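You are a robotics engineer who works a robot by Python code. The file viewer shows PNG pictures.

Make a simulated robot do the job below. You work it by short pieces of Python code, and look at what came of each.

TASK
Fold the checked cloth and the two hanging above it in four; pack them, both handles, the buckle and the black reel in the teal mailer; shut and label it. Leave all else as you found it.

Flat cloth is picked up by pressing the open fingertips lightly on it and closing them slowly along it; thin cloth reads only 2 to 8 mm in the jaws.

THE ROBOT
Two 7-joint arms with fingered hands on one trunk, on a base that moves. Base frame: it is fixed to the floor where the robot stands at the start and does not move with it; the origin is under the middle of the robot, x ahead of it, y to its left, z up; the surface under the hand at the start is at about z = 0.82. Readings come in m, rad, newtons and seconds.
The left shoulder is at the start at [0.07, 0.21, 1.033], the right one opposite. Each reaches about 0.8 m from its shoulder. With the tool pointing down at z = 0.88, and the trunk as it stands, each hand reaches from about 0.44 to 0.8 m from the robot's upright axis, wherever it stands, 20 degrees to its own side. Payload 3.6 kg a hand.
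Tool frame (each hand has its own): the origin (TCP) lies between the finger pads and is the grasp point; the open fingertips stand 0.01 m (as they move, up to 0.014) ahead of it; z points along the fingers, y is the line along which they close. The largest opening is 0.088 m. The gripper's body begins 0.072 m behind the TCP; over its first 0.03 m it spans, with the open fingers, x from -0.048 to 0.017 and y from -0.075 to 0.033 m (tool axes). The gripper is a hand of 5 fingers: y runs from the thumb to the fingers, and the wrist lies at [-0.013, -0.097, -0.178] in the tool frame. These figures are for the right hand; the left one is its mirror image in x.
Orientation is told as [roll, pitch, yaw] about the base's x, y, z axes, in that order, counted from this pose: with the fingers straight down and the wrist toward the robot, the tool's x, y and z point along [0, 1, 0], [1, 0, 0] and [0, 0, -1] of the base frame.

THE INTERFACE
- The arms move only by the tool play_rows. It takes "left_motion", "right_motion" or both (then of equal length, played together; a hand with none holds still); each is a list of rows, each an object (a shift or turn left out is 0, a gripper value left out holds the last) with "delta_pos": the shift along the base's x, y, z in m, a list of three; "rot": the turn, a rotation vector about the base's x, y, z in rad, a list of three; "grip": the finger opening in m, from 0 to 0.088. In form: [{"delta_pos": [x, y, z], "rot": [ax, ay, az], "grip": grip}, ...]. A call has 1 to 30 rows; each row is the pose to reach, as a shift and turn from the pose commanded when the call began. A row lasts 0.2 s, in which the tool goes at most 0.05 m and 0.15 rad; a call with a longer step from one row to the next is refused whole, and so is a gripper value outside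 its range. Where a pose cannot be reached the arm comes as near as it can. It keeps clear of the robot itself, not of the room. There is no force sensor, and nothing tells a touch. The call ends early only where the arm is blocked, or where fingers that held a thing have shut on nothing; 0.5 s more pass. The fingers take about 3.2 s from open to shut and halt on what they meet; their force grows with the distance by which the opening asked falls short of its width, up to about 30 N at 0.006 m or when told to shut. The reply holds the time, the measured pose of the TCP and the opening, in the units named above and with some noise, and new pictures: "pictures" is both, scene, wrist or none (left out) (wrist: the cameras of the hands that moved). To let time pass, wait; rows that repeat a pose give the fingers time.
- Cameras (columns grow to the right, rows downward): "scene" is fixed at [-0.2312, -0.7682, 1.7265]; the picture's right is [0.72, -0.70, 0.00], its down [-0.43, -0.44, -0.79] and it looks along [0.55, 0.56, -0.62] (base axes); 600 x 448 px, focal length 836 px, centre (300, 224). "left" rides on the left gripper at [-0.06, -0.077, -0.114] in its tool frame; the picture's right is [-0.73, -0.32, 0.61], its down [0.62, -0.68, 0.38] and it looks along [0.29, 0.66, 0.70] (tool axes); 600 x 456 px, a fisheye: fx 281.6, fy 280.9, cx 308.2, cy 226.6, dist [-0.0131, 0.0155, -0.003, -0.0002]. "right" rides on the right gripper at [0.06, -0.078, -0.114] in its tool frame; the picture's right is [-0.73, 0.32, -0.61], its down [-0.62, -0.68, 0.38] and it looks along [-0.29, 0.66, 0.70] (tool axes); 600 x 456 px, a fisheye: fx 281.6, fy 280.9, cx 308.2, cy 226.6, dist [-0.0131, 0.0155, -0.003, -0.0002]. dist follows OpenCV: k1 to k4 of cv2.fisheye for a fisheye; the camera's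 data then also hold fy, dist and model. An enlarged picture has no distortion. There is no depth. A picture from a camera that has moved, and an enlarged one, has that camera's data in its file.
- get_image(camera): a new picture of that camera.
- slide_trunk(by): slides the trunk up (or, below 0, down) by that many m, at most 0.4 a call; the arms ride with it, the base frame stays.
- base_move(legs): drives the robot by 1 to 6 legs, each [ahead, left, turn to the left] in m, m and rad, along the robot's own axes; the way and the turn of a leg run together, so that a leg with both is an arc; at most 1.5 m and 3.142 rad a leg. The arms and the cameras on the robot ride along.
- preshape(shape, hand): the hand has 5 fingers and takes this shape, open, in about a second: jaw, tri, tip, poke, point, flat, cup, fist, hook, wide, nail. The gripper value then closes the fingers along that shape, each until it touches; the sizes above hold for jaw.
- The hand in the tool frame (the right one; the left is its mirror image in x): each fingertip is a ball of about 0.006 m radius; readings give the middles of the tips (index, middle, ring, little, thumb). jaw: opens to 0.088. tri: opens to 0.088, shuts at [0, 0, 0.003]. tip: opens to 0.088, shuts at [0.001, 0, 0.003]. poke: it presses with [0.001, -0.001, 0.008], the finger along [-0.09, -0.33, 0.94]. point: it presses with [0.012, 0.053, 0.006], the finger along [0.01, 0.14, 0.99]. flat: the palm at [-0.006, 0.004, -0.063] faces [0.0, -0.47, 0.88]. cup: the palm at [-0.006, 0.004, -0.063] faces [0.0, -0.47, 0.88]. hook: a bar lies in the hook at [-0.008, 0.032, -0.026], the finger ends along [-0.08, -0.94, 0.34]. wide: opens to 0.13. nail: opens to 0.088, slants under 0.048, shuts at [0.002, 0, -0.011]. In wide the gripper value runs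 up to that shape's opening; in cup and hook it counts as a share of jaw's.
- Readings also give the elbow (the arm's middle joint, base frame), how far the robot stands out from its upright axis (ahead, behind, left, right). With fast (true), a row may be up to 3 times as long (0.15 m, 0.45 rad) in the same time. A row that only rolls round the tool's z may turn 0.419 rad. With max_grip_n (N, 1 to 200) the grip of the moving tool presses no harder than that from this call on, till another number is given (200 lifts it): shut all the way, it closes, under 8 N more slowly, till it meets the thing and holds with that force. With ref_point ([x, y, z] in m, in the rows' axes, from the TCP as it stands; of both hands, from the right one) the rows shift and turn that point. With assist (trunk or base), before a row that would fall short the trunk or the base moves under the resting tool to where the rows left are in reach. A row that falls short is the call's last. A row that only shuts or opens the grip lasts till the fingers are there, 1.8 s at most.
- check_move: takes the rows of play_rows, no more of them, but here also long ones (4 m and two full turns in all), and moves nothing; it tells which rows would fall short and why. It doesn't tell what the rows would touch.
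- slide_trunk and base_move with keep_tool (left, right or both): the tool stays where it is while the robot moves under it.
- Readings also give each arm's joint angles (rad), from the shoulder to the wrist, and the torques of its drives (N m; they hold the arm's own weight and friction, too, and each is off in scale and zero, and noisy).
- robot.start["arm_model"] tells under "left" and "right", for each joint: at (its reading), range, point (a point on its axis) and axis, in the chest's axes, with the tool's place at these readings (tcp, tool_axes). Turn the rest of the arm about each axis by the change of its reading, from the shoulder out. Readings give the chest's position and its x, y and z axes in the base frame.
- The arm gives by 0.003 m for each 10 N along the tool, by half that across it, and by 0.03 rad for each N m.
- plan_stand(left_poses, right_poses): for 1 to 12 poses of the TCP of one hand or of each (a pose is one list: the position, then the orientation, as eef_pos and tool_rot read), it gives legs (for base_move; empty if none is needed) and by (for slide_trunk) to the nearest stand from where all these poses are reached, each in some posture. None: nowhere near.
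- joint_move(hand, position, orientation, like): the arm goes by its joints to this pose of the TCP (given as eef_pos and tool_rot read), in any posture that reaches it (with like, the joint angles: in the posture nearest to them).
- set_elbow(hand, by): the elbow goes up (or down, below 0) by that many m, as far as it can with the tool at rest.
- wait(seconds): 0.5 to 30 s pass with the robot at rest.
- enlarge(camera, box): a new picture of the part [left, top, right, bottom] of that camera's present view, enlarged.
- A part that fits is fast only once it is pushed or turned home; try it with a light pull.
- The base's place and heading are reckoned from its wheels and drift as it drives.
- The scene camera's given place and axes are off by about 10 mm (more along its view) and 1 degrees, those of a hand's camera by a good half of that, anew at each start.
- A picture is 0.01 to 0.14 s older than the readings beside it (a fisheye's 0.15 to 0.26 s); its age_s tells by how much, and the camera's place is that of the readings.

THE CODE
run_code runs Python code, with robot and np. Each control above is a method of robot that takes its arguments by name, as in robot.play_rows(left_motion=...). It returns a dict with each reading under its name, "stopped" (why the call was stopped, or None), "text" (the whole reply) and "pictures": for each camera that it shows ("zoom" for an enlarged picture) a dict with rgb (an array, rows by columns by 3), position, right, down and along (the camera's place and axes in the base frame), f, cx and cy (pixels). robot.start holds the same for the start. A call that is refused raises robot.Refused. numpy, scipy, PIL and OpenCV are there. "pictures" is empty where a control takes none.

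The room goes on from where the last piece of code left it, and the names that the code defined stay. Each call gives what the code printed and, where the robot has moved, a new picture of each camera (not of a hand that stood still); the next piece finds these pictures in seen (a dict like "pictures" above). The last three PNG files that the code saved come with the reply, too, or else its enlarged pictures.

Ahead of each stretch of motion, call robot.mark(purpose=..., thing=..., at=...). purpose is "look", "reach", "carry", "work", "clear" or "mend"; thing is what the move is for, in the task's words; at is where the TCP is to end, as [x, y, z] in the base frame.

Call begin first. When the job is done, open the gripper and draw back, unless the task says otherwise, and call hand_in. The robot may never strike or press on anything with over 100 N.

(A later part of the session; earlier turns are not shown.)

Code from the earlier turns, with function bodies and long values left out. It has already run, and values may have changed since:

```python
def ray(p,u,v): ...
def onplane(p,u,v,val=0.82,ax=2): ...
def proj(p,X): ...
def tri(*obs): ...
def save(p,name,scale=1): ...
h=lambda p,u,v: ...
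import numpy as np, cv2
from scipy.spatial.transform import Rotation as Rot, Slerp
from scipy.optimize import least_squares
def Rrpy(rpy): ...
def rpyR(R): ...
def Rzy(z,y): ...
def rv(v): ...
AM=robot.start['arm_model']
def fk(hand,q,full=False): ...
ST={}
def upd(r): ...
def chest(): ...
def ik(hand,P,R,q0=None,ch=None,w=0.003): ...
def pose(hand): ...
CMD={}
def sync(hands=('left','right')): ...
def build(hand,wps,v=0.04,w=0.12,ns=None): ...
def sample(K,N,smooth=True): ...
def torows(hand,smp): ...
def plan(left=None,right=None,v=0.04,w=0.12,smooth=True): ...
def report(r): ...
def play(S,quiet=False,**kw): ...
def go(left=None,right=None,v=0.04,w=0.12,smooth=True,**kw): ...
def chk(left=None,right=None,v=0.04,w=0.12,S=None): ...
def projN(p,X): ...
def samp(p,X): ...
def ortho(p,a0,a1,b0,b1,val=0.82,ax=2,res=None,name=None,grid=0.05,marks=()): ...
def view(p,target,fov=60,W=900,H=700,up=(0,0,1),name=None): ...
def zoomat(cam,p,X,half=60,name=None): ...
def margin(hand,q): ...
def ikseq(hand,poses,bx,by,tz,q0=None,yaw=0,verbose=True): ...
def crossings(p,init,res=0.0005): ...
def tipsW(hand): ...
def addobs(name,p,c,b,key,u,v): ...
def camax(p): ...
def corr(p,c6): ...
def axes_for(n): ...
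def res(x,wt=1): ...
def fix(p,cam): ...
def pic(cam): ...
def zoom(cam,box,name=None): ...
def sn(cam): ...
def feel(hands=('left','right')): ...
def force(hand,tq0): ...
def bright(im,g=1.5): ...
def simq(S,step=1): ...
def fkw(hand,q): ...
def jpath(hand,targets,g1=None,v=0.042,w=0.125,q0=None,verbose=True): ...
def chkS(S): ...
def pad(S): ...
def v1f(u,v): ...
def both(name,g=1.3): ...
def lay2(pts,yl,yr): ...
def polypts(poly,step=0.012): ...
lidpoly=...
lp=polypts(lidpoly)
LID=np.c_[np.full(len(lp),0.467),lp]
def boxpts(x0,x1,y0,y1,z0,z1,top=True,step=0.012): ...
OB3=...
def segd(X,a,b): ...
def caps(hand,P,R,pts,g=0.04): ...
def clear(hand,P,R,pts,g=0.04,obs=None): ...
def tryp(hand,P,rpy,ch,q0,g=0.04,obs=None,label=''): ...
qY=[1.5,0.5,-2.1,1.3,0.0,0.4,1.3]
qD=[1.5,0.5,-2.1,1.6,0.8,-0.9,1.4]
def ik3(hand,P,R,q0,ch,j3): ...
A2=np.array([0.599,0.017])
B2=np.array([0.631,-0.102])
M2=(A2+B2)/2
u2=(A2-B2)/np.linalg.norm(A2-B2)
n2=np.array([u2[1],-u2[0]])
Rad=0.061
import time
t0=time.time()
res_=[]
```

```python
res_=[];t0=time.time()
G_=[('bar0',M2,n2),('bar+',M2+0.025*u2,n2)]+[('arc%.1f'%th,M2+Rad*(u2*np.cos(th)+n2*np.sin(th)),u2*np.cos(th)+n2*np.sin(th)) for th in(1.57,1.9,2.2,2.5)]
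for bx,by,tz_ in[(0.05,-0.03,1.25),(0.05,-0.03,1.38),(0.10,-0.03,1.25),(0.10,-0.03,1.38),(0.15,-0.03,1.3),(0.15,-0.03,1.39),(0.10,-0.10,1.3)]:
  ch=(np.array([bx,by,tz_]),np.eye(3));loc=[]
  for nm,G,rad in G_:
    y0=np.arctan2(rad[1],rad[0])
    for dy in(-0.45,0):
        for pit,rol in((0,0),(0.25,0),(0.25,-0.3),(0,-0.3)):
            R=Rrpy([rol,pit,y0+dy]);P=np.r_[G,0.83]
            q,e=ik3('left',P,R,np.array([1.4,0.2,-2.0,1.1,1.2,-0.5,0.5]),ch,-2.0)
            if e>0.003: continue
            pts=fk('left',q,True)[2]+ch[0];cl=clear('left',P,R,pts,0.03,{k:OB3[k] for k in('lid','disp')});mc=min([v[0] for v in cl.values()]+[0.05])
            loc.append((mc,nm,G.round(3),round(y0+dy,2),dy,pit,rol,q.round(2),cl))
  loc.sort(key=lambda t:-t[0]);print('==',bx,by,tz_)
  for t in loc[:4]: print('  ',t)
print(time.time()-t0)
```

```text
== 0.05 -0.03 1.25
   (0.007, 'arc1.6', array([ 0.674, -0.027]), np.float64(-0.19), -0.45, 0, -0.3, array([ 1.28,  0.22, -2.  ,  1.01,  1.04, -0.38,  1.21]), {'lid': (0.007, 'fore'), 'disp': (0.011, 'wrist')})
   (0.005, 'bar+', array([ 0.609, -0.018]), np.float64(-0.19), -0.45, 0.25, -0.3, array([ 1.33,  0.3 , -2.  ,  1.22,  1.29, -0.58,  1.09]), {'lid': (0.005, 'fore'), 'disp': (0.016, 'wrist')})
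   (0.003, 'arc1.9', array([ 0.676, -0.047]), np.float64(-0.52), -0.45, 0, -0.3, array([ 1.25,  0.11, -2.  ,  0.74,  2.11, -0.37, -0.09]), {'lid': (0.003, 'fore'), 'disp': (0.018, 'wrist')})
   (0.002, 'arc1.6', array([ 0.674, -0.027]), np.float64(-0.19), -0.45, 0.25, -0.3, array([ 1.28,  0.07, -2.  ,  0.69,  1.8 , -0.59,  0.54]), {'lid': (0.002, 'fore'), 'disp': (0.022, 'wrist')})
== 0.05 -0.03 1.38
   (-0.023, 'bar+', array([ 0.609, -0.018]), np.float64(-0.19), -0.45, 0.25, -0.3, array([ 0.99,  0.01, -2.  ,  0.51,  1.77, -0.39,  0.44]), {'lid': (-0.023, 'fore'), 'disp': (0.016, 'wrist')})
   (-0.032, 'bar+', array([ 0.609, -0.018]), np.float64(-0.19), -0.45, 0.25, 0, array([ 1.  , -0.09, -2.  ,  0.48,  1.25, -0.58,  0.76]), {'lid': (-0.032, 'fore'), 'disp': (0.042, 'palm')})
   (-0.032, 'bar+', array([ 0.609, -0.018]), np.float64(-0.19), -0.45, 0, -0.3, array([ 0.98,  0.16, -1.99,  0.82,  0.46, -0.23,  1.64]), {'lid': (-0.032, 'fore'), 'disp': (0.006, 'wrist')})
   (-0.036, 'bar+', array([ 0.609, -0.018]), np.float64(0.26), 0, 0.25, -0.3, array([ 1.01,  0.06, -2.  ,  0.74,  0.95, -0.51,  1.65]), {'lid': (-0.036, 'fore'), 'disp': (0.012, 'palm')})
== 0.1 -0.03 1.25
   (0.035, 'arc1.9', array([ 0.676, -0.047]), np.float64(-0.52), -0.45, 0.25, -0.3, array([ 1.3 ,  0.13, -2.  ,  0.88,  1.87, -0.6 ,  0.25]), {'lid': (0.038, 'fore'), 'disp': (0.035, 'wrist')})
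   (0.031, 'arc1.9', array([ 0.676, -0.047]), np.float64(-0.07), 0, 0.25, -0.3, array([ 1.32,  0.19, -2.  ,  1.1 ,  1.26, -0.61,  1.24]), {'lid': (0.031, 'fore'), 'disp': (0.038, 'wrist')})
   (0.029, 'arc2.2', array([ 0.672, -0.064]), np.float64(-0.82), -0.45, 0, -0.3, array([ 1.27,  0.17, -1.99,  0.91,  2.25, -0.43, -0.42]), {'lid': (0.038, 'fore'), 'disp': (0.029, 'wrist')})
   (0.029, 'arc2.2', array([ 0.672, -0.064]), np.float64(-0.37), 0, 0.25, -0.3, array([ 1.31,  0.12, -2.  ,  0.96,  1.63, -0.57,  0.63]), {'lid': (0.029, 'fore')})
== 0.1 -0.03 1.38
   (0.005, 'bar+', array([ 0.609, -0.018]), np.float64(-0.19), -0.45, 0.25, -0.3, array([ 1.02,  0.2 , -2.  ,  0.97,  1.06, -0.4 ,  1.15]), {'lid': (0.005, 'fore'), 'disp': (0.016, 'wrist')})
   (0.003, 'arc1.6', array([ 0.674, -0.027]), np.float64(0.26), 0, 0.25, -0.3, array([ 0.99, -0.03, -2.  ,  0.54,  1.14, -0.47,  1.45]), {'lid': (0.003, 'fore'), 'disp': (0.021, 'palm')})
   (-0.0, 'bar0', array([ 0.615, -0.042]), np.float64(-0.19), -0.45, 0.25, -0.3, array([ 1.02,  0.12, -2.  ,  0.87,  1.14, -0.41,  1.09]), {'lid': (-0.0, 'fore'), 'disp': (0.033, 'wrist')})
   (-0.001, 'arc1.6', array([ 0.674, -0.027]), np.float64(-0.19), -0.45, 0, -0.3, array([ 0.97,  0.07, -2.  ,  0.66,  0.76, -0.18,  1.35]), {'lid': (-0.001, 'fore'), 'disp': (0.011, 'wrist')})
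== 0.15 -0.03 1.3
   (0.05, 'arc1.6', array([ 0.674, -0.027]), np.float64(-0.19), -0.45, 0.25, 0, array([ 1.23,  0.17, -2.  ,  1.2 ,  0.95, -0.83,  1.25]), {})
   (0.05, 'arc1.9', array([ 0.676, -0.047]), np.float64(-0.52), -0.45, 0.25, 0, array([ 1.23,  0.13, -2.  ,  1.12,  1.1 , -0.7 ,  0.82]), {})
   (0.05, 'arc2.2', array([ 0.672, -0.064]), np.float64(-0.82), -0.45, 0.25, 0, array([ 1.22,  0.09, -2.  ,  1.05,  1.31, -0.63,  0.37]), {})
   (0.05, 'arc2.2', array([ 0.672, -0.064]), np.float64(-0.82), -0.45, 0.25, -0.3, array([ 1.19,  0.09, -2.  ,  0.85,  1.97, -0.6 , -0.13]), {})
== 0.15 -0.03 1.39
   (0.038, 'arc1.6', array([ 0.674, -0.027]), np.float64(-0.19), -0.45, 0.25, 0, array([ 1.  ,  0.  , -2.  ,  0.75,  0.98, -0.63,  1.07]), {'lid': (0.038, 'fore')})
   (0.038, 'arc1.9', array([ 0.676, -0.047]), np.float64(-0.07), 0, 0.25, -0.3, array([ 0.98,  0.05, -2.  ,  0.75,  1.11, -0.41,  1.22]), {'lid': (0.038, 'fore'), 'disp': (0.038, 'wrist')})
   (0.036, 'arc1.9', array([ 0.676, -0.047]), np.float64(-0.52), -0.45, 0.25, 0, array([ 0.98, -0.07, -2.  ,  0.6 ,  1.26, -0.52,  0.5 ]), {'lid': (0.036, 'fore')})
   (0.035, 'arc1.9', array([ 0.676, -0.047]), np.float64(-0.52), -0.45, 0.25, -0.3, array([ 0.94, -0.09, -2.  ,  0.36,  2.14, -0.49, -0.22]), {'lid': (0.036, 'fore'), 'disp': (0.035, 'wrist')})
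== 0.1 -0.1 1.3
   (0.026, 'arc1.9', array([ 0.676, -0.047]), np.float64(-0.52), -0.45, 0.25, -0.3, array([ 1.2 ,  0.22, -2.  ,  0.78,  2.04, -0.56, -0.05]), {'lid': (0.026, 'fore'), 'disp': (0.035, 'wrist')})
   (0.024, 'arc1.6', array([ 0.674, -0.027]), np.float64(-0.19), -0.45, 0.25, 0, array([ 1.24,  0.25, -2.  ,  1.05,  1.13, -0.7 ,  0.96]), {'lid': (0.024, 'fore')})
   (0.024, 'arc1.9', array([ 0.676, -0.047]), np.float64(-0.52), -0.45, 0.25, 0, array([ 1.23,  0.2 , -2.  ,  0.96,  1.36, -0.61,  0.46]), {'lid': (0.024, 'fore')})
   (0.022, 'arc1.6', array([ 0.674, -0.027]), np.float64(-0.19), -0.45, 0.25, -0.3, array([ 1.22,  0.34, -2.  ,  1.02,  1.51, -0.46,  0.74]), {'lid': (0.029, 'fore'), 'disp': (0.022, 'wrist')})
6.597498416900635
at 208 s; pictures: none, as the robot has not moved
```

```python
def best(hand,P,opts,ch,seeds,g=0.03,j3=-2.0,obs=None,n=2,label=''):
    loc=[]
    for rpy in opts:
        R=Rrpy(rpy)
        for s_ in seeds:
            q,e=ik3(hand,P,R,np.array(s_),ch,j3)
            if e>0.003: continue
            pts=fk(hand,q,True)[2]@ch[1].T+ch[0];cl=clear(hand,P,R,pts,g,obs);mc=min([v[0] for v in cl.values()]+[0.05])
            loc.append((mc,rpy,q.round(2),round(margin(hand,q),2),pts[3].round(2),cl));break
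    loc.sort(key=lambda t:-t[0])
    if not loc: print('  ',label,'none')
    for t in loc[:n]: print('  ',label,t)
sd=[[1.4,0.6,-2.0,1.4,1.0,-0.6,0.8],[1.5,1.0,-2.1,1.9,0.5,-1.0,1.6]]
for bx,by,tz_ in[(0.13,-0.05,1.28),(0.0,-0.08,1.25),(-0.03,-0.09,1.25),(-0.03,-0.09,1.17)]:
    ch=(np.array([bx,by,tz_]),np.eye(3));print('==',bx,by,tz_)
    best('left',[0.674,-0.027,0.83],[[r_,p,y] for r_ in(0,-0.15) for p in(0.1,0.25) for y in(0.1,-0.15)],ch,sd,label='h2')
    best('right',[0.599,-0.332,0.83],[[r_,p,y] for r_ in(0,0.15) for p in(0,) for y in(0.86,1.0)],ch,sd,0.06,label='buckle')
    best('right',[0.453,-0.484,0.83],[[0,0,-0.06]],ch,sd,label='h1 bar')
    best('right',[0.518,-0.484,0.83],[[0,0,-0.06]],ch,sd,label='h1 arc')
    best('left',[0.338,0.408,0.845],[[0,0,y] for y in(0,0.5,1.0)],ch,sd,0.06,label='reel')
    best('left',[0.40,-0.12,0.865],[[0,p,y] for p in(0,0.2) for y in(0,-0.5)],ch,sd,label='put h2')
    best('right',[0.36,-0.25,0.835],[[0,p,y] for p in(0,0.2) for y in(0,0.5)],ch,sd,0.05,label='put buckle')
```

```text
== 0.13 -0.05 1.28
   h2 (0.042, [0, 0.25, -0.15], array([ 1.28,  0.21, -2.  ,  1.21,  1.02, -0.83,  1.21]), np.float64(0.57), array([0.49, 0.2 , 1.18]), {'lid': (0.042, 'fore')})
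   h2 (0.039, [0, 0.25, 0.1], array([ 1.28,  0.18, -2.  ,  1.2 ,  0.99, -0.94,  1.48]), np.float64(0.48), array([0.49, 0.19, 1.18]), {'lid': (0.039, 'fore'), 'disp': (0.045, 'palm')})
   buckle (0.037, [0.15, 0, 1.0], array([ 1.21,  0.98, -1.99,  1.35,  2.49, -0.53, -1.31]), np.float64(0.37), array([ 0.37, -0.5 ,  1.2 ]), {'lid': (0.037, 'cam')})
   buckle (0.029, [0.15, 0, 0.86], array([ 1.21,  1.02, -1.99,  1.43,  2.41, -0.41, -1.13]), np.float64(0.45), array([ 0.37, -0.51,  1.2 ]), {'lid': (0.029, 'cam')})
   h1 bar (0.05, [0, 0, -0.06], array([ 0.95,  1.56, -2.  ,  1.92, -0.32, -0.41,  1.92]), np.float64(0.56), array([ 0.22, -0.57,  1.25]), {})
   h1 arc (0.048, [0, 0, -0.06], array([ 1.07,  1.43, -2.  ,  1.78,  0.01, -0.37,  1.67]), np.float64(0.57), array([ 0.25, -0.56,  1.24]), {'lid': (0.048, 'cam')})
   reel (0.05, [0, 0, 0], array([ 0.68,  1.78, -2.  ,  2.02, -1.08, -0.45,  2.51]), np.float64(0.49), array([0.16, 0.47, 1.3 ]), {})
   reel (0.047, [0, 0, 0.5], array([ 0.67,  1.73, -2.  ,  2.15, -0.5 , -0.79,  2.39]), np.float64(0.36), array([0.17, 0.47, 1.29]), {'case': (0.047, 'fing2')})
   put h2 (0.008, [0, 0, -0.5], array([ 1.32, -0.03, -2.31,  2.1 ,  0.31, -1.37,  2.08]), np.float64(0.04), array([0.49, 0.13, 1.19]), {'lid': (0.008, 'fore'), 'box': (0.012, 'fing2')})
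   put h2 (-0.002, [0, 0.2, -0.5], array([ 1.14,  0.13, -2.04,  2.04,  0.49, -1.37,  1.69]), np.float64(0.04), array([0.47, 0.17, 1.14]), {'lid': (-0.002, 'fore'), 'box': (0.008, 'fing2')})
   put buckle (0.008, [0, 0.2, 0.5], array([ 0.82,  1.21, -2.  ,  2.37, -0.02, -0.92,  1.27]), np.float64(0.14), array([ 0.29, -0.54,  1.18]), {'lid': (0.047, 'palm'), 'box': (0.008, 'thumb2')})
   put buckle (-0.001, [0, 0, 0.5], array([ 0.69,  1.27, -2.  ,  2.35, -0.45, -0.84,  1.5 ]), np.float64(0.16), array([ 0.26, -0.54,  1.18]), {'box': (-0.001, 'wrist')})
== 0.0 -0.08 1.25
   h2 (-0.045, [0, 0.1, 0.1], array([ 1.25, -0.06, -2.  ,  0.45,  1.31, -0.71,  0.94]), np.float64(0.34), array([0.35, 0.09, 1.14]), {'lid': (-0.045, 'fore'), 'disp': (0.044, 'palm')})
   h2 (-0.047, [0, 0.1, -0.15], array([ 1.25, -0.01, -2.  ,  0.49,  1.47, -0.61,  0.59]), np.float64(0.39), array([0.36, 0.1 , 1.14]), {'lid': (-0.047, 'fore'), 'disp': (0.049, 'wrist')})
   buckle (0.015, [0.15, 0, 0.86], array([ 1.27,  0.61, -1.99,  0.81,  2.65, -0.7 , -1.22]), np.float64(0.21), array([ 0.32, -0.44,  1.16]), {'lid': (0.015, 'fore')})
   buckle (0.011, [0, 0, 1.0], array([ 1.29,  0.65, -1.99,  0.92,  2.55, -0.61, -1.32]), np.float64(0.31), array([ 0.31, -0.45,  1.17]), {'lid': (0.011, 'fore')})
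   h1 bar (0.05, [0, 0, -0.06], array([ 1.23,  1.32, -2.  ,  1.76,  0.39, -0.46,  1.36]), np.float64(0.57), array([ 0.16, -0.58,  1.21]), {})
   h1 arc (0.048, [0, 0, -0.06], array([ 1.28,  1.15, -2.  ,  1.52,  0.65, -0.41,  1.18]), np.float64(0.57), array([ 0.21, -0.56,  1.2 ]), {'lid': (0.048, 'cam')})
   reel (0.05, [0, 0, 0], array([ 1.13,  1.7 , -2.  ,  1.85,  0.36, -0.18,  1.16]), np.float64(0.56), array([0.05, 0.44, 1.24]), {})
   reel (0.047, [0, 0, 0.5], array([ 1.13,  1.66, -2.  ,  1.98,  0.17, -0.63,  1.78]), np.float64(0.53), array([0.06, 0.44, 1.24]), {'case': (0.047, 'fing2')})
   put h2 (0.025, [0, 0, 0], array([ 1.44,  0.09, -2.16,  1.91,  0.61, -1.37,  2.17]), np.float64(0.04), array([0.37, 0.13, 1.19]), {'lid': (0.027, 'fing2'), 'box': (0.025, 'fing2')})
   put h2 (0.019, [0, 0.2, 0], array([ 1.36,  0.18, -2.  ,  1.84,  0.78, -1.31,  1.91]), np.float64(0.1), array([0.37, 0.16, 1.18]), {'lid': (0.019, 'palm'), 'box': (0.021, 'fing2')})
   put buckle (0.008, [0, 0.2, 0.5], array([ 1.2 ,  1.  , -2.  ,  2.17,  0.49, -0.87,  1.11]), np.float64(0.34), array([ 0.24, -0.53,  1.17]), {'lid': (0.047, 'palm'), 'box': (0.008, 'thumb2')})
   put buckle (-0.001, [0, 0, 0.5], array([ 1.1 ,  1.08, -2.  ,  2.22,  0.1 , -0.78,  1.32]), np.float64(0.3), array([ 0.21, -0.55,  1.16]), {'box': (-0.001, 'wrist')})
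== -0.03 -0.09 1.25
   h2 none
   buckle (0.001, [0, 0, 0.86], array([ 1.28,  0.56, -1.99,  0.8 ,  2.54, -0.57, -1.18]), np.float64(0.32), array([ 0.3 , -0.44,  1.16]), {'lid': (0.001, 'fore'), 'box': (0.048, 'cam')})
   buckle (0.0, [0, 0, 1.0], array([ 1.26,  0.5 , -1.99,  0.64,  2.65, -0.73, -1.4 ]), np.float64(0.21), array([ 0.3 , -0.42,  1.15]), {'lid': (0.0, 'fore')})
   h1 bar (0.05, [0, 0, -0.06], array([ 1.26,  1.24, -2.  ,  1.68,  0.48, -0.47,  1.32]), np.float64(0.57), array([ 0.15, -0.58,  1.2 ]), {})
   h1 arc (0.048, [0, 0, -0.06], array([ 1.29,  1.06, -2.  ,  1.42,  0.76, -0.4 ,  1.11]), np.float64(0.57), array([ 0.2 , -0.55,  1.19]), {'lid': (0.048, 'cam')})
   reel (0.05, [0, 0, 0], array([ 1.18,  1.63, -2.  ,  1.76,  0.7 , -0.17,  0.85]), np.float64(0.56), array([0.04, 0.43, 1.24]), {})
   reel (0.047, [0, 0, 0.5], array([ 1.18,  1.6 , -2.  ,  1.89,  0.28, -0.61,  1.69]), np.float64(0.56), array([0.05, 0.43, 1.23]), {'case': (0.047, 'fing2')})
   put h2 (0.025, [0, 0, 0], array([ 1.34,  0.2 , -2.03,  1.85,  0.54, -1.37,  1.98]), np.float64(0.04), array([0.33, 0.16, 1.17]), {'lid': (0.027, 'fing2'), 'box': (0.025, 'fing2')})
   put h2 (0.019, [0, 0.2, 0], array([ 1.38,  0.21, -2.  ,  1.77,  0.81, -1.24,  1.83]), np.float64(0.17), array([0.34, 0.16, 1.18]), {'lid': (0.019, 'palm'), 'box': (0.021, 'fing2')})
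   put buckle (0.008, [0, 0.2, 0.5], array([ 1.25,  0.93, -2.  ,  2.08,  0.58, -0.84,  1.09]), np.float64(0.44), array([ 0.23, -0.53,  1.17]), {'lid': (0.047, 'palm'), 'box': (0.008, 'thumb2')})
   put buckle (-0.001, [0, 0, 0.5], array([ 1.16,  1.01, -2.  ,  2.13,  0.19, -0.76,  1.3 ]), np.float64(0.38), array([ 0.2 , -0.54,  1.17]), {'box': (-0.001, 'wrist')})
== -0.03 -0.09 1.17
   h2 (-0.043, [0, 0.1, 0.1], array([ 1.4 , -0.03, -2.  ,  0.48,  1.45, -0.81,  0.82]), np.float64(0.37), array([0.34, 0.09, 1.11]), {'lid': (-0.043, 'fore'), 'disp': (0.044, 'palm')})
   h2 (-0.045, [-0.15, 0.1, -0.15], array([ 1.4 ,  0.06, -2.  ,  0.52,  1.82, -0.65,  0.37]), np.float64(0.46), array([0.34, 0.11, 1.11]), {'lid': (-0.045, 'fore'), 'disp': (0.033, 'wrist')})
   buckle (0.019, [0.15, 0, 0.86], array([ 1.43,  0.62, -1.99,  0.86,  2.54, -0.79, -1.04]), np.float64(0.32), array([ 0.3 , -0.46,  1.12]), {'lid': (0.019, 'fore')})
   buckle (0.014, [0, 0, 1.0], array([ 1.46,  0.65, -1.99,  0.96,  2.45, -0.72, -1.14]), np.float64(0.42), array([ 0.29, -0.46,  1.13]), {'lid': (0.014, 'fore')})
   h1 bar (0.05, [0, 0, -0.06], array([ 1.47,  1.38, -2.  ,  1.86,  0.77, -0.61,  1.03]), np.float64(0.57), array([ 0.12, -0.59,  1.15]), {})
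   h1 arc (0.048, [0, 0, -0.06], array([ 1.49,  1.18, -2.  ,  1.61,  0.95, -0.56,  0.91]), np.float64(0.57), array([ 0.18, -0.57,  1.15]), {'lid': (0.048, 'cam')})
   reel (0.05, [0, 0, 0], array([ 1.49,  1.83, -2.  ,  1.92,  1.23, -0.45,  0.26]), np.float64(0.57), array([-0.02,  0.42,  1.16]), {})
   reel (0.047, [0, 0, 0.5], array([ 1.47,  1.79, -2.  ,  2.06,  0.63, -0.75,  1.26]), np.float64(0.45), array([-0.  ,  0.43,  1.16]), {'case': (0.047, 'fing2')})
   put h2 (0.025, [0, 0, 0], array([ 1.62,  0.19, -2.04,  2.  ,  0.78, -1.37,  2.04]), np.float64(0.04), array([0.34, 0.15, 1.17]), {'lid': (0.027, 'fing2'), 'box': (0.025, 'fing2')})
   put h2 (0.019, [0, 0.2, 0], array([ 1.63,  0.21, -2.  ,  1.9 ,  1.02, -1.25,  1.86]), np.float64(0.16), array([0.34, 0.16, 1.18]), {'lid': (0.019, 'palm'), 'box': (0.021, 'fing2')})
   put buckle (0.008, [0, 0.2, 0.5], array([ 1.47,  1.01, -2.  ,  2.25,  0.78, -0.94,  1.02]), np.float64(0.26), array([ 0.22, -0.54,  1.14]), {'lid': (0.047, 'palm'), 'box': (0.008, 'thumb2')})
   put buckle (-0.001, [0, 0, 0.5], array([ 1.38,  1.11, -2.  ,  2.33,  0.43, -0.85,  1.17]), np.float64(0.18), array([ 0.19, -0.56,  1.13]), {'box': (-0.001, 'wrist')})
at 208 s; pictures: none, as the robot has not moved
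```

```python
def simclear(S,ch=None,q0=None,obs=None,step=2,shift=np.zeros(3),verbose=True):
    ch=ch or chest();Q={}
    for h_ in S:
        q=np.array(ST[h_+'_joint angles']) if q0 is None else q0[h_];worst={};me=0;mm=9
        for i,(P,R,g) in enumerate(S[h_]):
            q,e,a=ik(h_,P+shift,R,q,ch);me=max(me,e+0.1*a);mm=min(mm,margin(h_,q))
            pts=fk(h_,q,True)[2]@ch[1].T+ch[0]
            for k,v in clear(h_,P+shift,R,pts,g,obs).items():
                if v[0]<worst.get(k,(9,))[0]: worst[k]=(v[0],v[1],i)
        if verbose: print(h_,'maxerr %.3f minmargin %.2f'%(me,mm),'q',q.round(2),'el',pts[3].round(2),worst)
        Q[h_]=q
    return Q
def ride(Q,POS,legs,obs=None):
    cp,cR=chest();o=np.zeros(3)
    for h_ in Q:
        P,R,g=POS[h_];pts=fk(h_,Q[h_],True)[2]@cR.T+cp;worst={};o=np.zeros(3)
        for l in legs:
            for s in np.linspace(0,1,15):
                d=o+s*np.array([l[0],l[1],0])
                for k,v in clear(h_,P+d,R,pts+d,g,obs).items():
                    if v[0]<worst.get(k,(9,))[0]: worst[k]=(v[0],v[1],d.round(2))
            o=o+[l[0],l[1],0]
        print('ride',h_,(P+o).round(3),worst)
    return o
legs=[[0,-0.284,0],[0.17,0,0]]
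S=plan(left=[([0.485,0.505,0.99],[0,0.1,-0.15],0.032)],right=[([0.372,-0.186,0.975],[0.05,0,0.95],0.058)])
Q=simclear(S);chkS(S)
o=ride(Q,{h_:S[h_][-1] for h_ in S},legs)
cp,cR=chest();ch2=(cp+o,cR)
sv=dict(CMD)
for h_ in S: CMD[h_]=(S[h_][-1][0]+o,S[h_][-1][1])
S2=plan(left=[([0.672,0.06,0.96],[0,0.2,-0.1],0.032),([0.674,-0.02,0.90],[0,0.22,0.0],0.032),([0.674,-0.027,0.83],[0,0.22,0.0],0.032)],right=[([0.595,-0.36,0.90],[0.1,0,0.9],0.058),([0.599,-0.332,0.83],[0.05,0,0.88],0.058)])
CMD.update(sv)
simclear(S2,ch2,Q);
```

```text
left maxerr 0.000 minmargin 0.31 q [ 1.87  1.04 -2.21  1.86  1.16 -0.76  0.88] el [0.2  0.69 1.29] {}
right maxerr 0.000 minmargin 0.51 q [ 1.64  1.54 -1.96  1.67 -0.97  0.91  2.03] el [ 0.06 -0.28  1.25] {'lid': (0.026, 'fing2', 3)}
4 rows; every row is in reach
ride left [0.655 0.221 0.99 ] {}
ride right [ 0.542 -0.47   0.975] {'lid': (0.026, 'fing2', array([0., 0., 0.]))}
left maxerr 0.000 minmargin 0.38 q [ 1.41  0.19 -2.13  1.29  1.05 -0.85  1.47] el [0.49 0.19 1.19] {'disp': (0.042, 'fing', 5), 'lid': (0.042, 'fore', 9)}
right maxerr 0.000 minmargin 0.51 q [ 1.32  1.06 -2.06  1.56 -1.    0.33  2.24] el [ 0.35 -0.52  1.2 ] {'lid': (0.02, 'cam', 4)}
at 208 s; pictures: scene
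```

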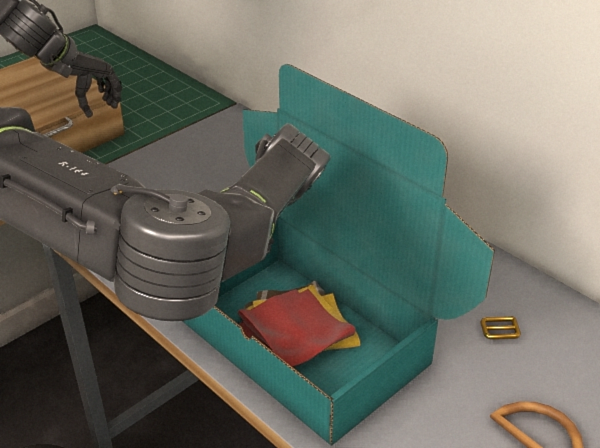

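```python
robot.mark(purpose='reach',thing='the handle behind the mailer, and the buckle',at=[0.674,-0.027,0.83])
play(S,max_grip_n=10)
r=upd(robot.base_move(legs=legs));sync();report(r);print(ST['robot x, y, heading'],ST['chest position'])
L7=pic('left');R7=pic('right')
za=zoomat('left',L7,[0.64,-0.03,0.826],70);zb=zoomat('right',R7,[0.6,-0.33,0.824],50)
save(bright(ortho(za,0.52,0.76,-0.15,0.22,val=0.826,grid=0.02),1.3),'a.png');save(bright(ortho(zb,0.54,0.66,-0.40,-0.27,val=0.824,grid=0.01),1.3),'b.png')
```

```text
t=209.3 stopped=None
 left p=[0.4864 0.5035 0.9897] rpy=[ 0.002  0.099 -0.152] w=0.0319 err=[ 0.0014 -0.0015 -0.0003] q=[ 1.81  1.06 -2.13  1.86  1.14 -0.79  0.87]
 right p=[ 0.3734 -0.1878  0.9744] rpy=[ 0.054 -0.005  0.948] w=0.0576 err=[ 0.0014 -0.0018 -0.0006] q=[ 1.6   1.54 -1.93  1.67 -0.96  0.9   2.01]
t=212.3 stopped=None
 left p=[0.6561 0.2225 0.988 ] rpy=[ 0.002  0.103 -0.155] w=0.0323 err=[0. 0. 0.] q=[ 1.81  1.07 -2.13  1.87  1.13 -0.79  0.88]
 right p=[ 0.5405 -0.4678  0.9726] rpy=[0.052 0.003 0.946] w=0.0576 err=[0. 0. 0.] q=[ 1.6   1.55 -1.93  1.68 -0.97  0.9   2.02]
[0.1136, -0.0472, -0.011] [0.126, -0.0474, 1.2574]
at 212 s; pictures: scene, right, left, a.png, b.png
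```

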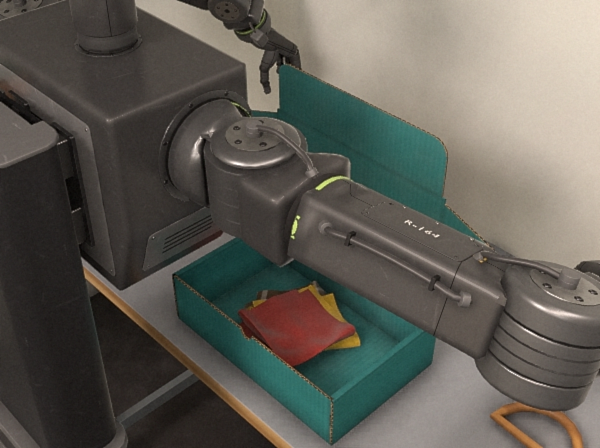

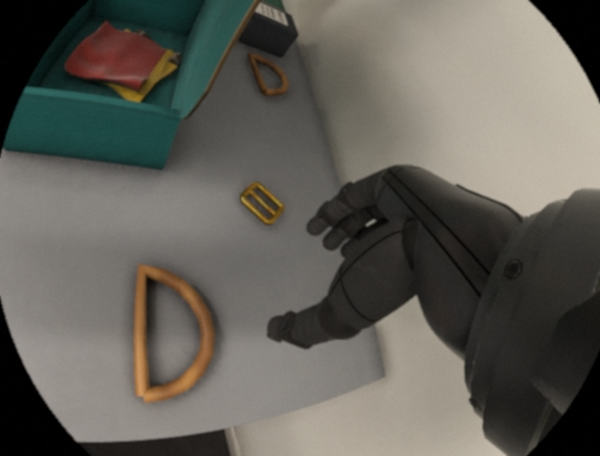

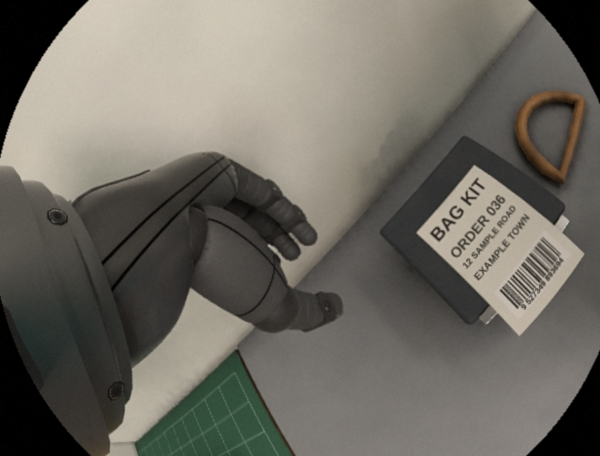

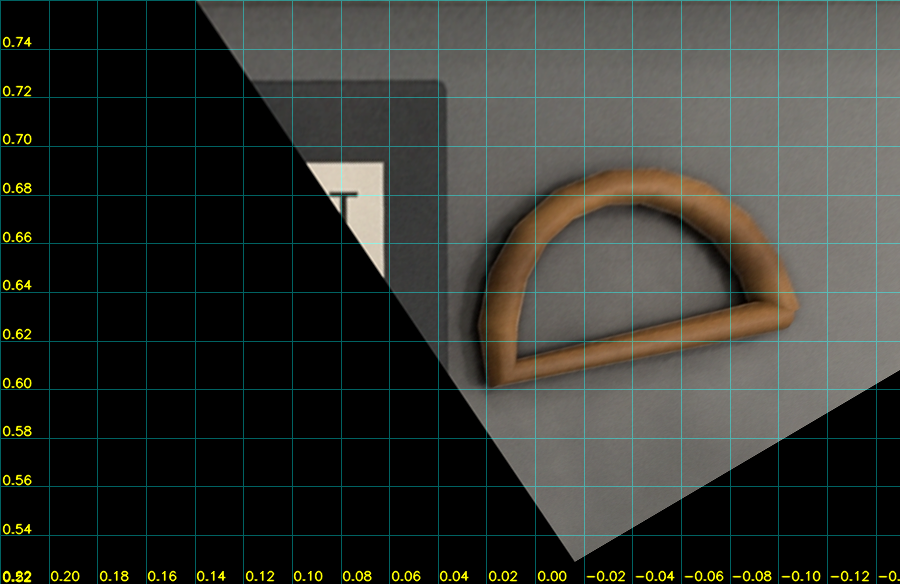

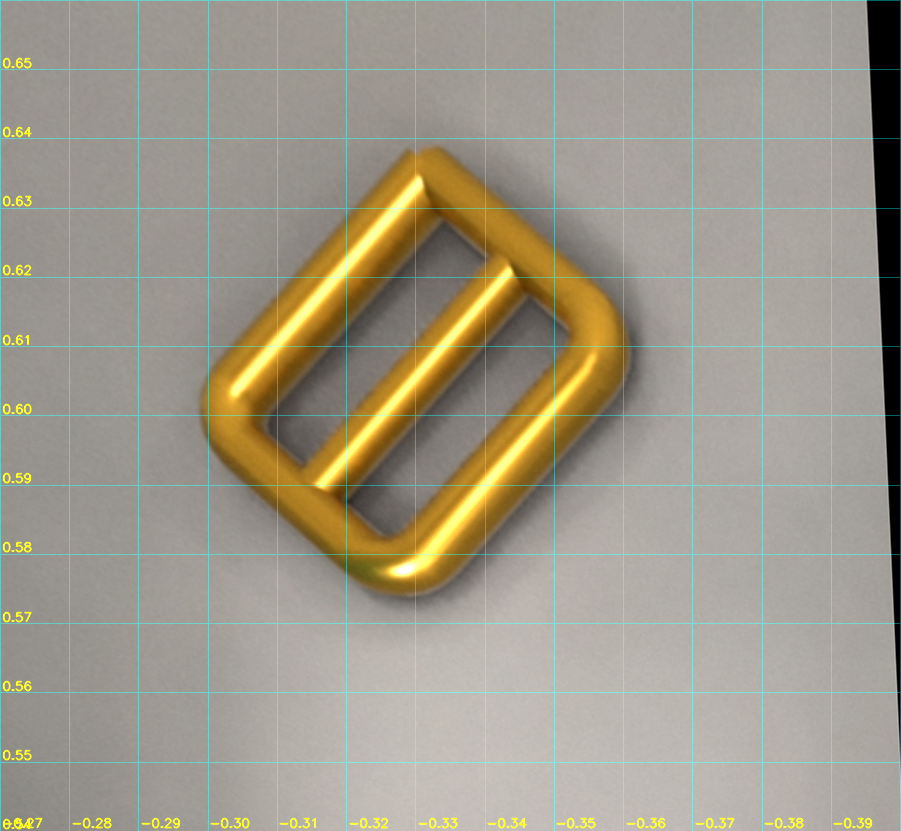

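```python
zlab=zoom('left',[400,130,600,350]);save(bright(ortho(zlab,0.52,0.70,0.05,0.21,val=0.899,grid=0.01),1.2),'a.png')
zh1=zoomat('right',R7,[0.48,-0.485,0.826],90);save(bright(ortho(zh1,0.42,0.56,-0.57,-0.40,val=0.826,grid=0.01),1.1),'b.png')
zlid=zoom('right',[130,0,300,140]);save(bright(zlid['rgb'],1.3),'c.png')
DX=np.array([0.006,0,0]);OBS7={k:v+DX for k,v in OB3.items()}
OL=[0,0.1,0.05];ORr=[0,0,0.86]
wl=[([0.678,0.08,0.965],[0,0.12,-0.1],0.03),([0.682,-0.022,0.90],OL,0.03),([0.682,-0.031,0.85],OL,0.03,2),([0.682,-0.031,0.8315],OL,0.03,2)]
wr=[([0.585,-0.41,0.945],[0.03,0,0.92],0.058),([0.604,-0.338,0.89],ORr,0.058),([0.606,-0.33,0.85],ORr,0.058,2),([0.606,-0.33,0.829],ORr,0.058,2)]
S=plan(wl,wr);simclear(S,obs=OBS7);chkS(S)
```

```text
left maxerr 0.000 minmargin 0.38 q [ 1.35  0.2  -2.06  1.33  0.8  -0.95  1.65] el [0.49 0.2  1.18] {'disp': (0.043, 'fing', 5), 'lid': (0.025, 'fore', 11)}
right maxerr 0.000 minmargin 0.47 q [ 1.3   1.06 -2.03  1.57 -1.17  0.29  2.38] el [ 0.35 -0.51  1.2 ] {'lid': (0.011, 'cam', 6), 'box': (0.047, 'cam', 11)}
12 rows; every row is in reach
at 212 s; pictures: scene, a.png, b.png, c.png
```

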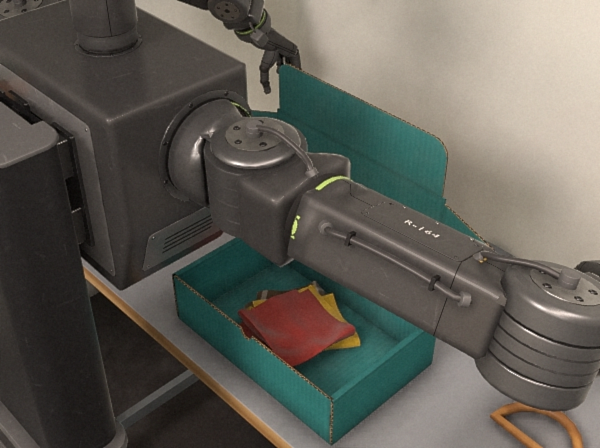

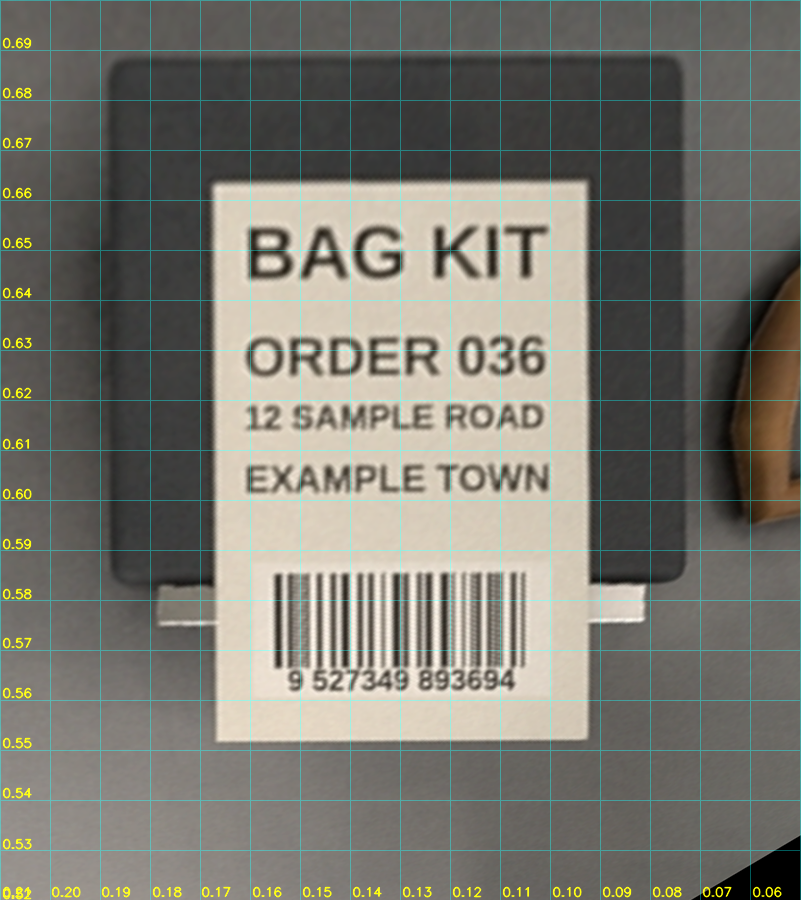

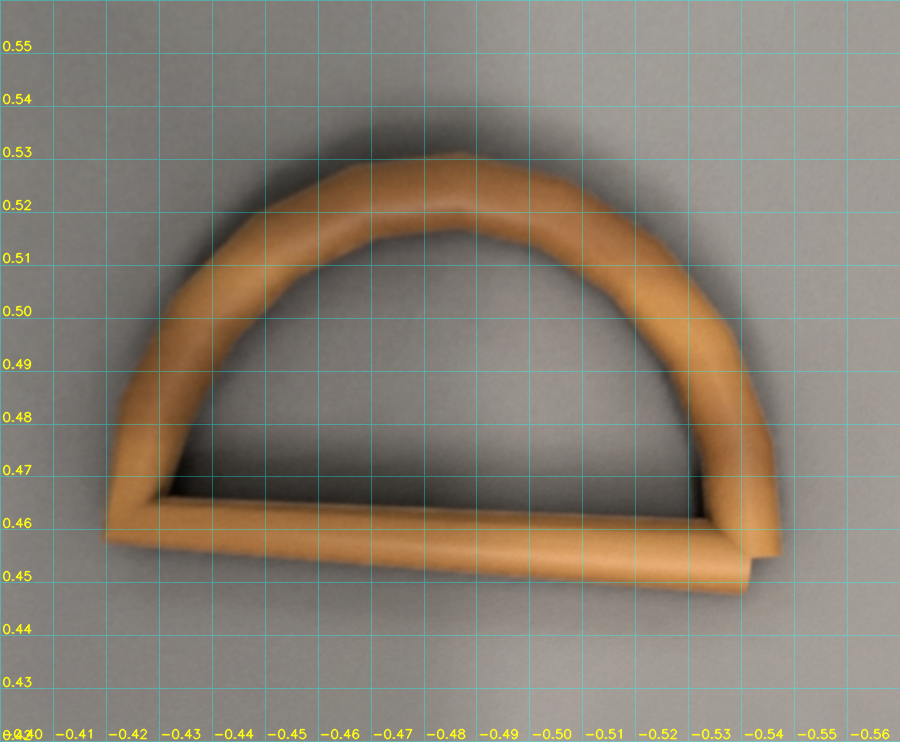

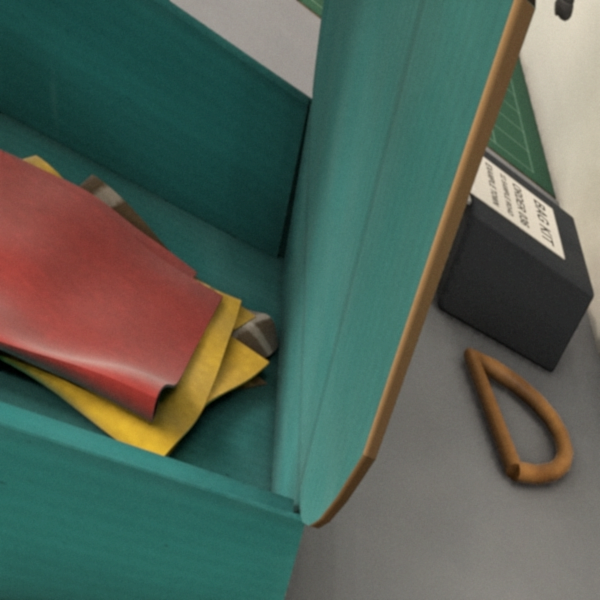

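```python
wr=[([0.59,-0.425,0.915],[0.03,0,0.92],0.058),([0.606,-0.345,0.865],ORr,0.058),([0.606,-0.33,0.846],ORr,0.058,2),([0.606,-0.33,0.829],ORr,0.058,2)]
S=plan(wl,wr);simclear(S,obs=OBS7)
if chkS(S):
    play({h_:S[h_][:-2] for h_ in S});Srest={h_:S[h_][-2:] for h_ in S}
    pl=zoom('left',[240,170,440,370]);pr=zoom('right',[190,170,390,370])
    tl=[tuple(t[:2]) for t in tipsW('left')];tr=[tuple(t[:2]) for t in tipsW('right')]
    save(bright(ortho(pl,0.62,0.73,-0.09,0.03,val=0.8265,grid=0.01,marks=tl),1.4),'a.png');save(bright(ortho(pr,0.55,0.66,-0.39,-0.27,val=0.8235,grid=0.01,marks=tr),1.4),'b.png')
```

```text
left maxerr 0.000 minmargin 0.38 q [ 1.35  0.2  -2.06  1.33  0.8  -0.95  1.65] el [0.49 0.2  1.18] {'disp': (0.043, 'fing', 5), 'lid': (0.025, 'fore', 11)}
right maxerr 0.000 minmargin 0.40 q [ 1.36  1.04 -2.12  1.57 -1.08  0.26  2.32] el [ 0.36 -0.51  1.2 ] {'lid': (0.014, 'cam', 8), 'box': (0.047, 'cam', 11)}
12 rows; every row is in reach
t=215.5 stopped=None
 left p=[ 0.6789 -0.0305  0.8518] rpy=[0.002 0.096 0.047] w=0.0310 err=[-0.0031  0.0005  0.0018] q=[ 1.39  0.22 -2.05  1.38  0.83 -0.97  1.64]
 right p=[ 0.6024 -0.3303  0.8474] rpy=[ 0.    -0.002  0.864] w=0.0576 err=[-0.0036 -0.0003  0.0014] q=[ 1.42  1.06 -2.14  1.61 -1.14  0.28  2.4 ]
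at 216 s; pictures: scene, right, left, a.png, b.png
```

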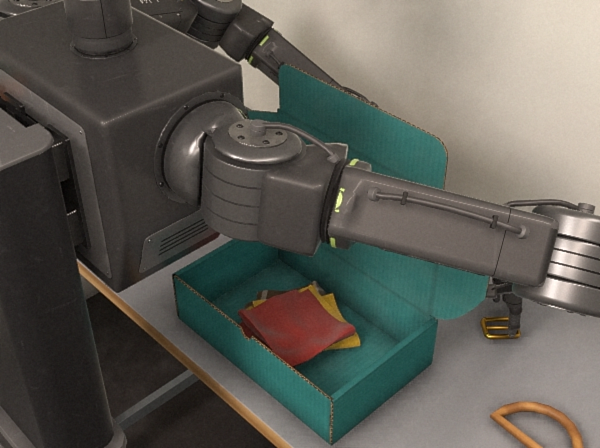

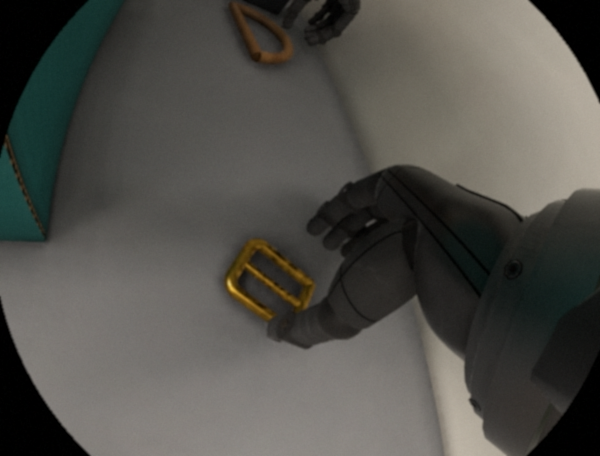

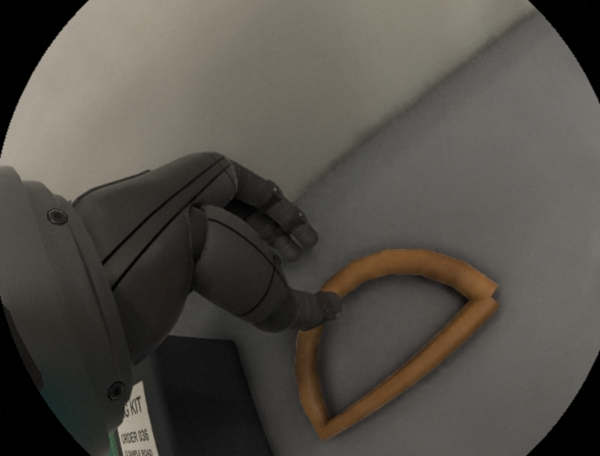

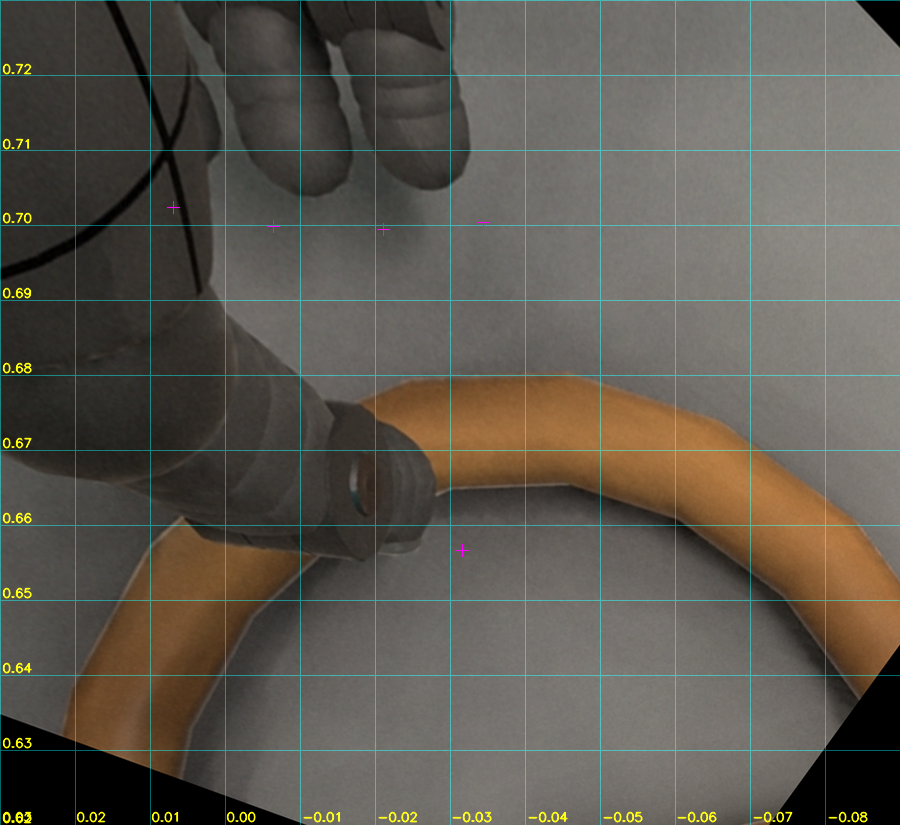

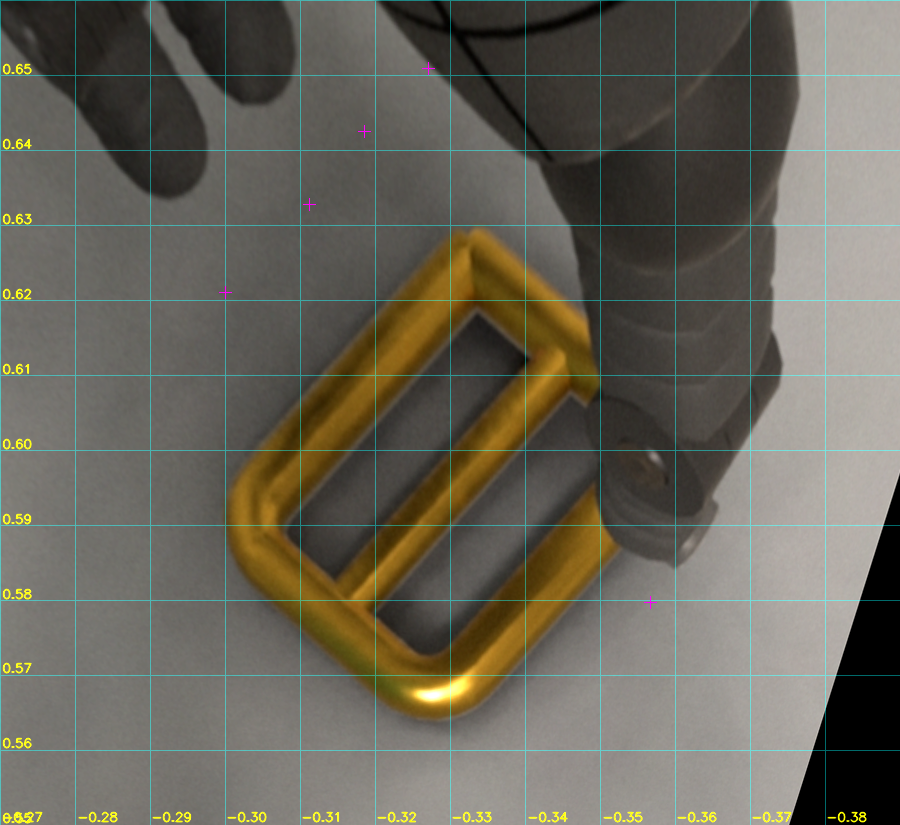

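```python
sync()
wl=[([0.6725,-0.034,0.842],OL,0.028,2),([0.6725,-0.034,0.8315],OL,0.028,2)]
wr=[([0.596,-0.3305,0.840],ORr,0.058,2),([0.596,-0.3305,0.8292],ORr,0.058,2)]
r=go(wl,wr,quiet=True);feel()
r=go([(None,None,0.0,1),(None,None,0,2)],[(None,None,0.03,1),(None,None,0.03,2)],quiet=True,max_grip_n=10);feel()
z1=zoom('right',[210,180,380,350]);z2=zoom('left',[240,180,410,350]);save(bright(np.hstack([z2['rgb'],z1['rgb']]),1.6),'a.png')
```

```text
left cmd [ 0.6725 -0.034   0.8315] err [0.0002 0.0006 0.0004] w 0.0291 tq [16.62, 1.07, 3.73, 2.76, -0.41, -0.12, 0.49]
    tips [[-0.0043, 0.0202, 0.0027], [0.0089, 0.0195, 0.0025], [-0.0003, -0.0211, 0.0014]] lowest [0.8213 0.8216 0.8239 0.8335 0.8265]
right cmd [ 0.596  -0.3305  0.8292] err [0.0001 0.0006 0.0002] w 0.0576 tq [9.55, 1.78, 4.92, 0.64, 0.15, -0.25, 0.07]
    tips [[0.0055, 0.035, 0.0032], [-0.0107, 0.0342, 0.003], [0.0001, -0.0348, 0.0031]] lowest [0.8202 0.8205 0.8235 0.834  0.8202]
left cmd [ 0.6725 -0.034   0.8315] err [0.0003 0.0006 0.0008] w 0.0074 tq [16.61, 1.08, 3.34, 2.62, -0.25, -0.05, 0.4]
    tips [[-0.0051, 0.0107, 0.0035], [0.0098, 0.0093, 0.0035], [-0.0008, -0.0119, 0.0017]] lowest [0.8218 0.8219 0.8262 0.8366 0.8257]
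right cmd [ 0.596  -0.3305  0.8292] err [0.0004 0.0002 0.0008] w 0.0367 tq [10.25, 1.18, 4.17, 0.61, 0.02, -0.23, 0.09]
    tips [[0.0048, 0.0236, 0.0033], [-0.0093, 0.0242, 0.0029], [0.0, -0.026, 0.0025]] lowest [0.8207 0.8211 0.8247 0.8339 0.8215]
at 219 s; pictures: scene, right, left, a.png
```

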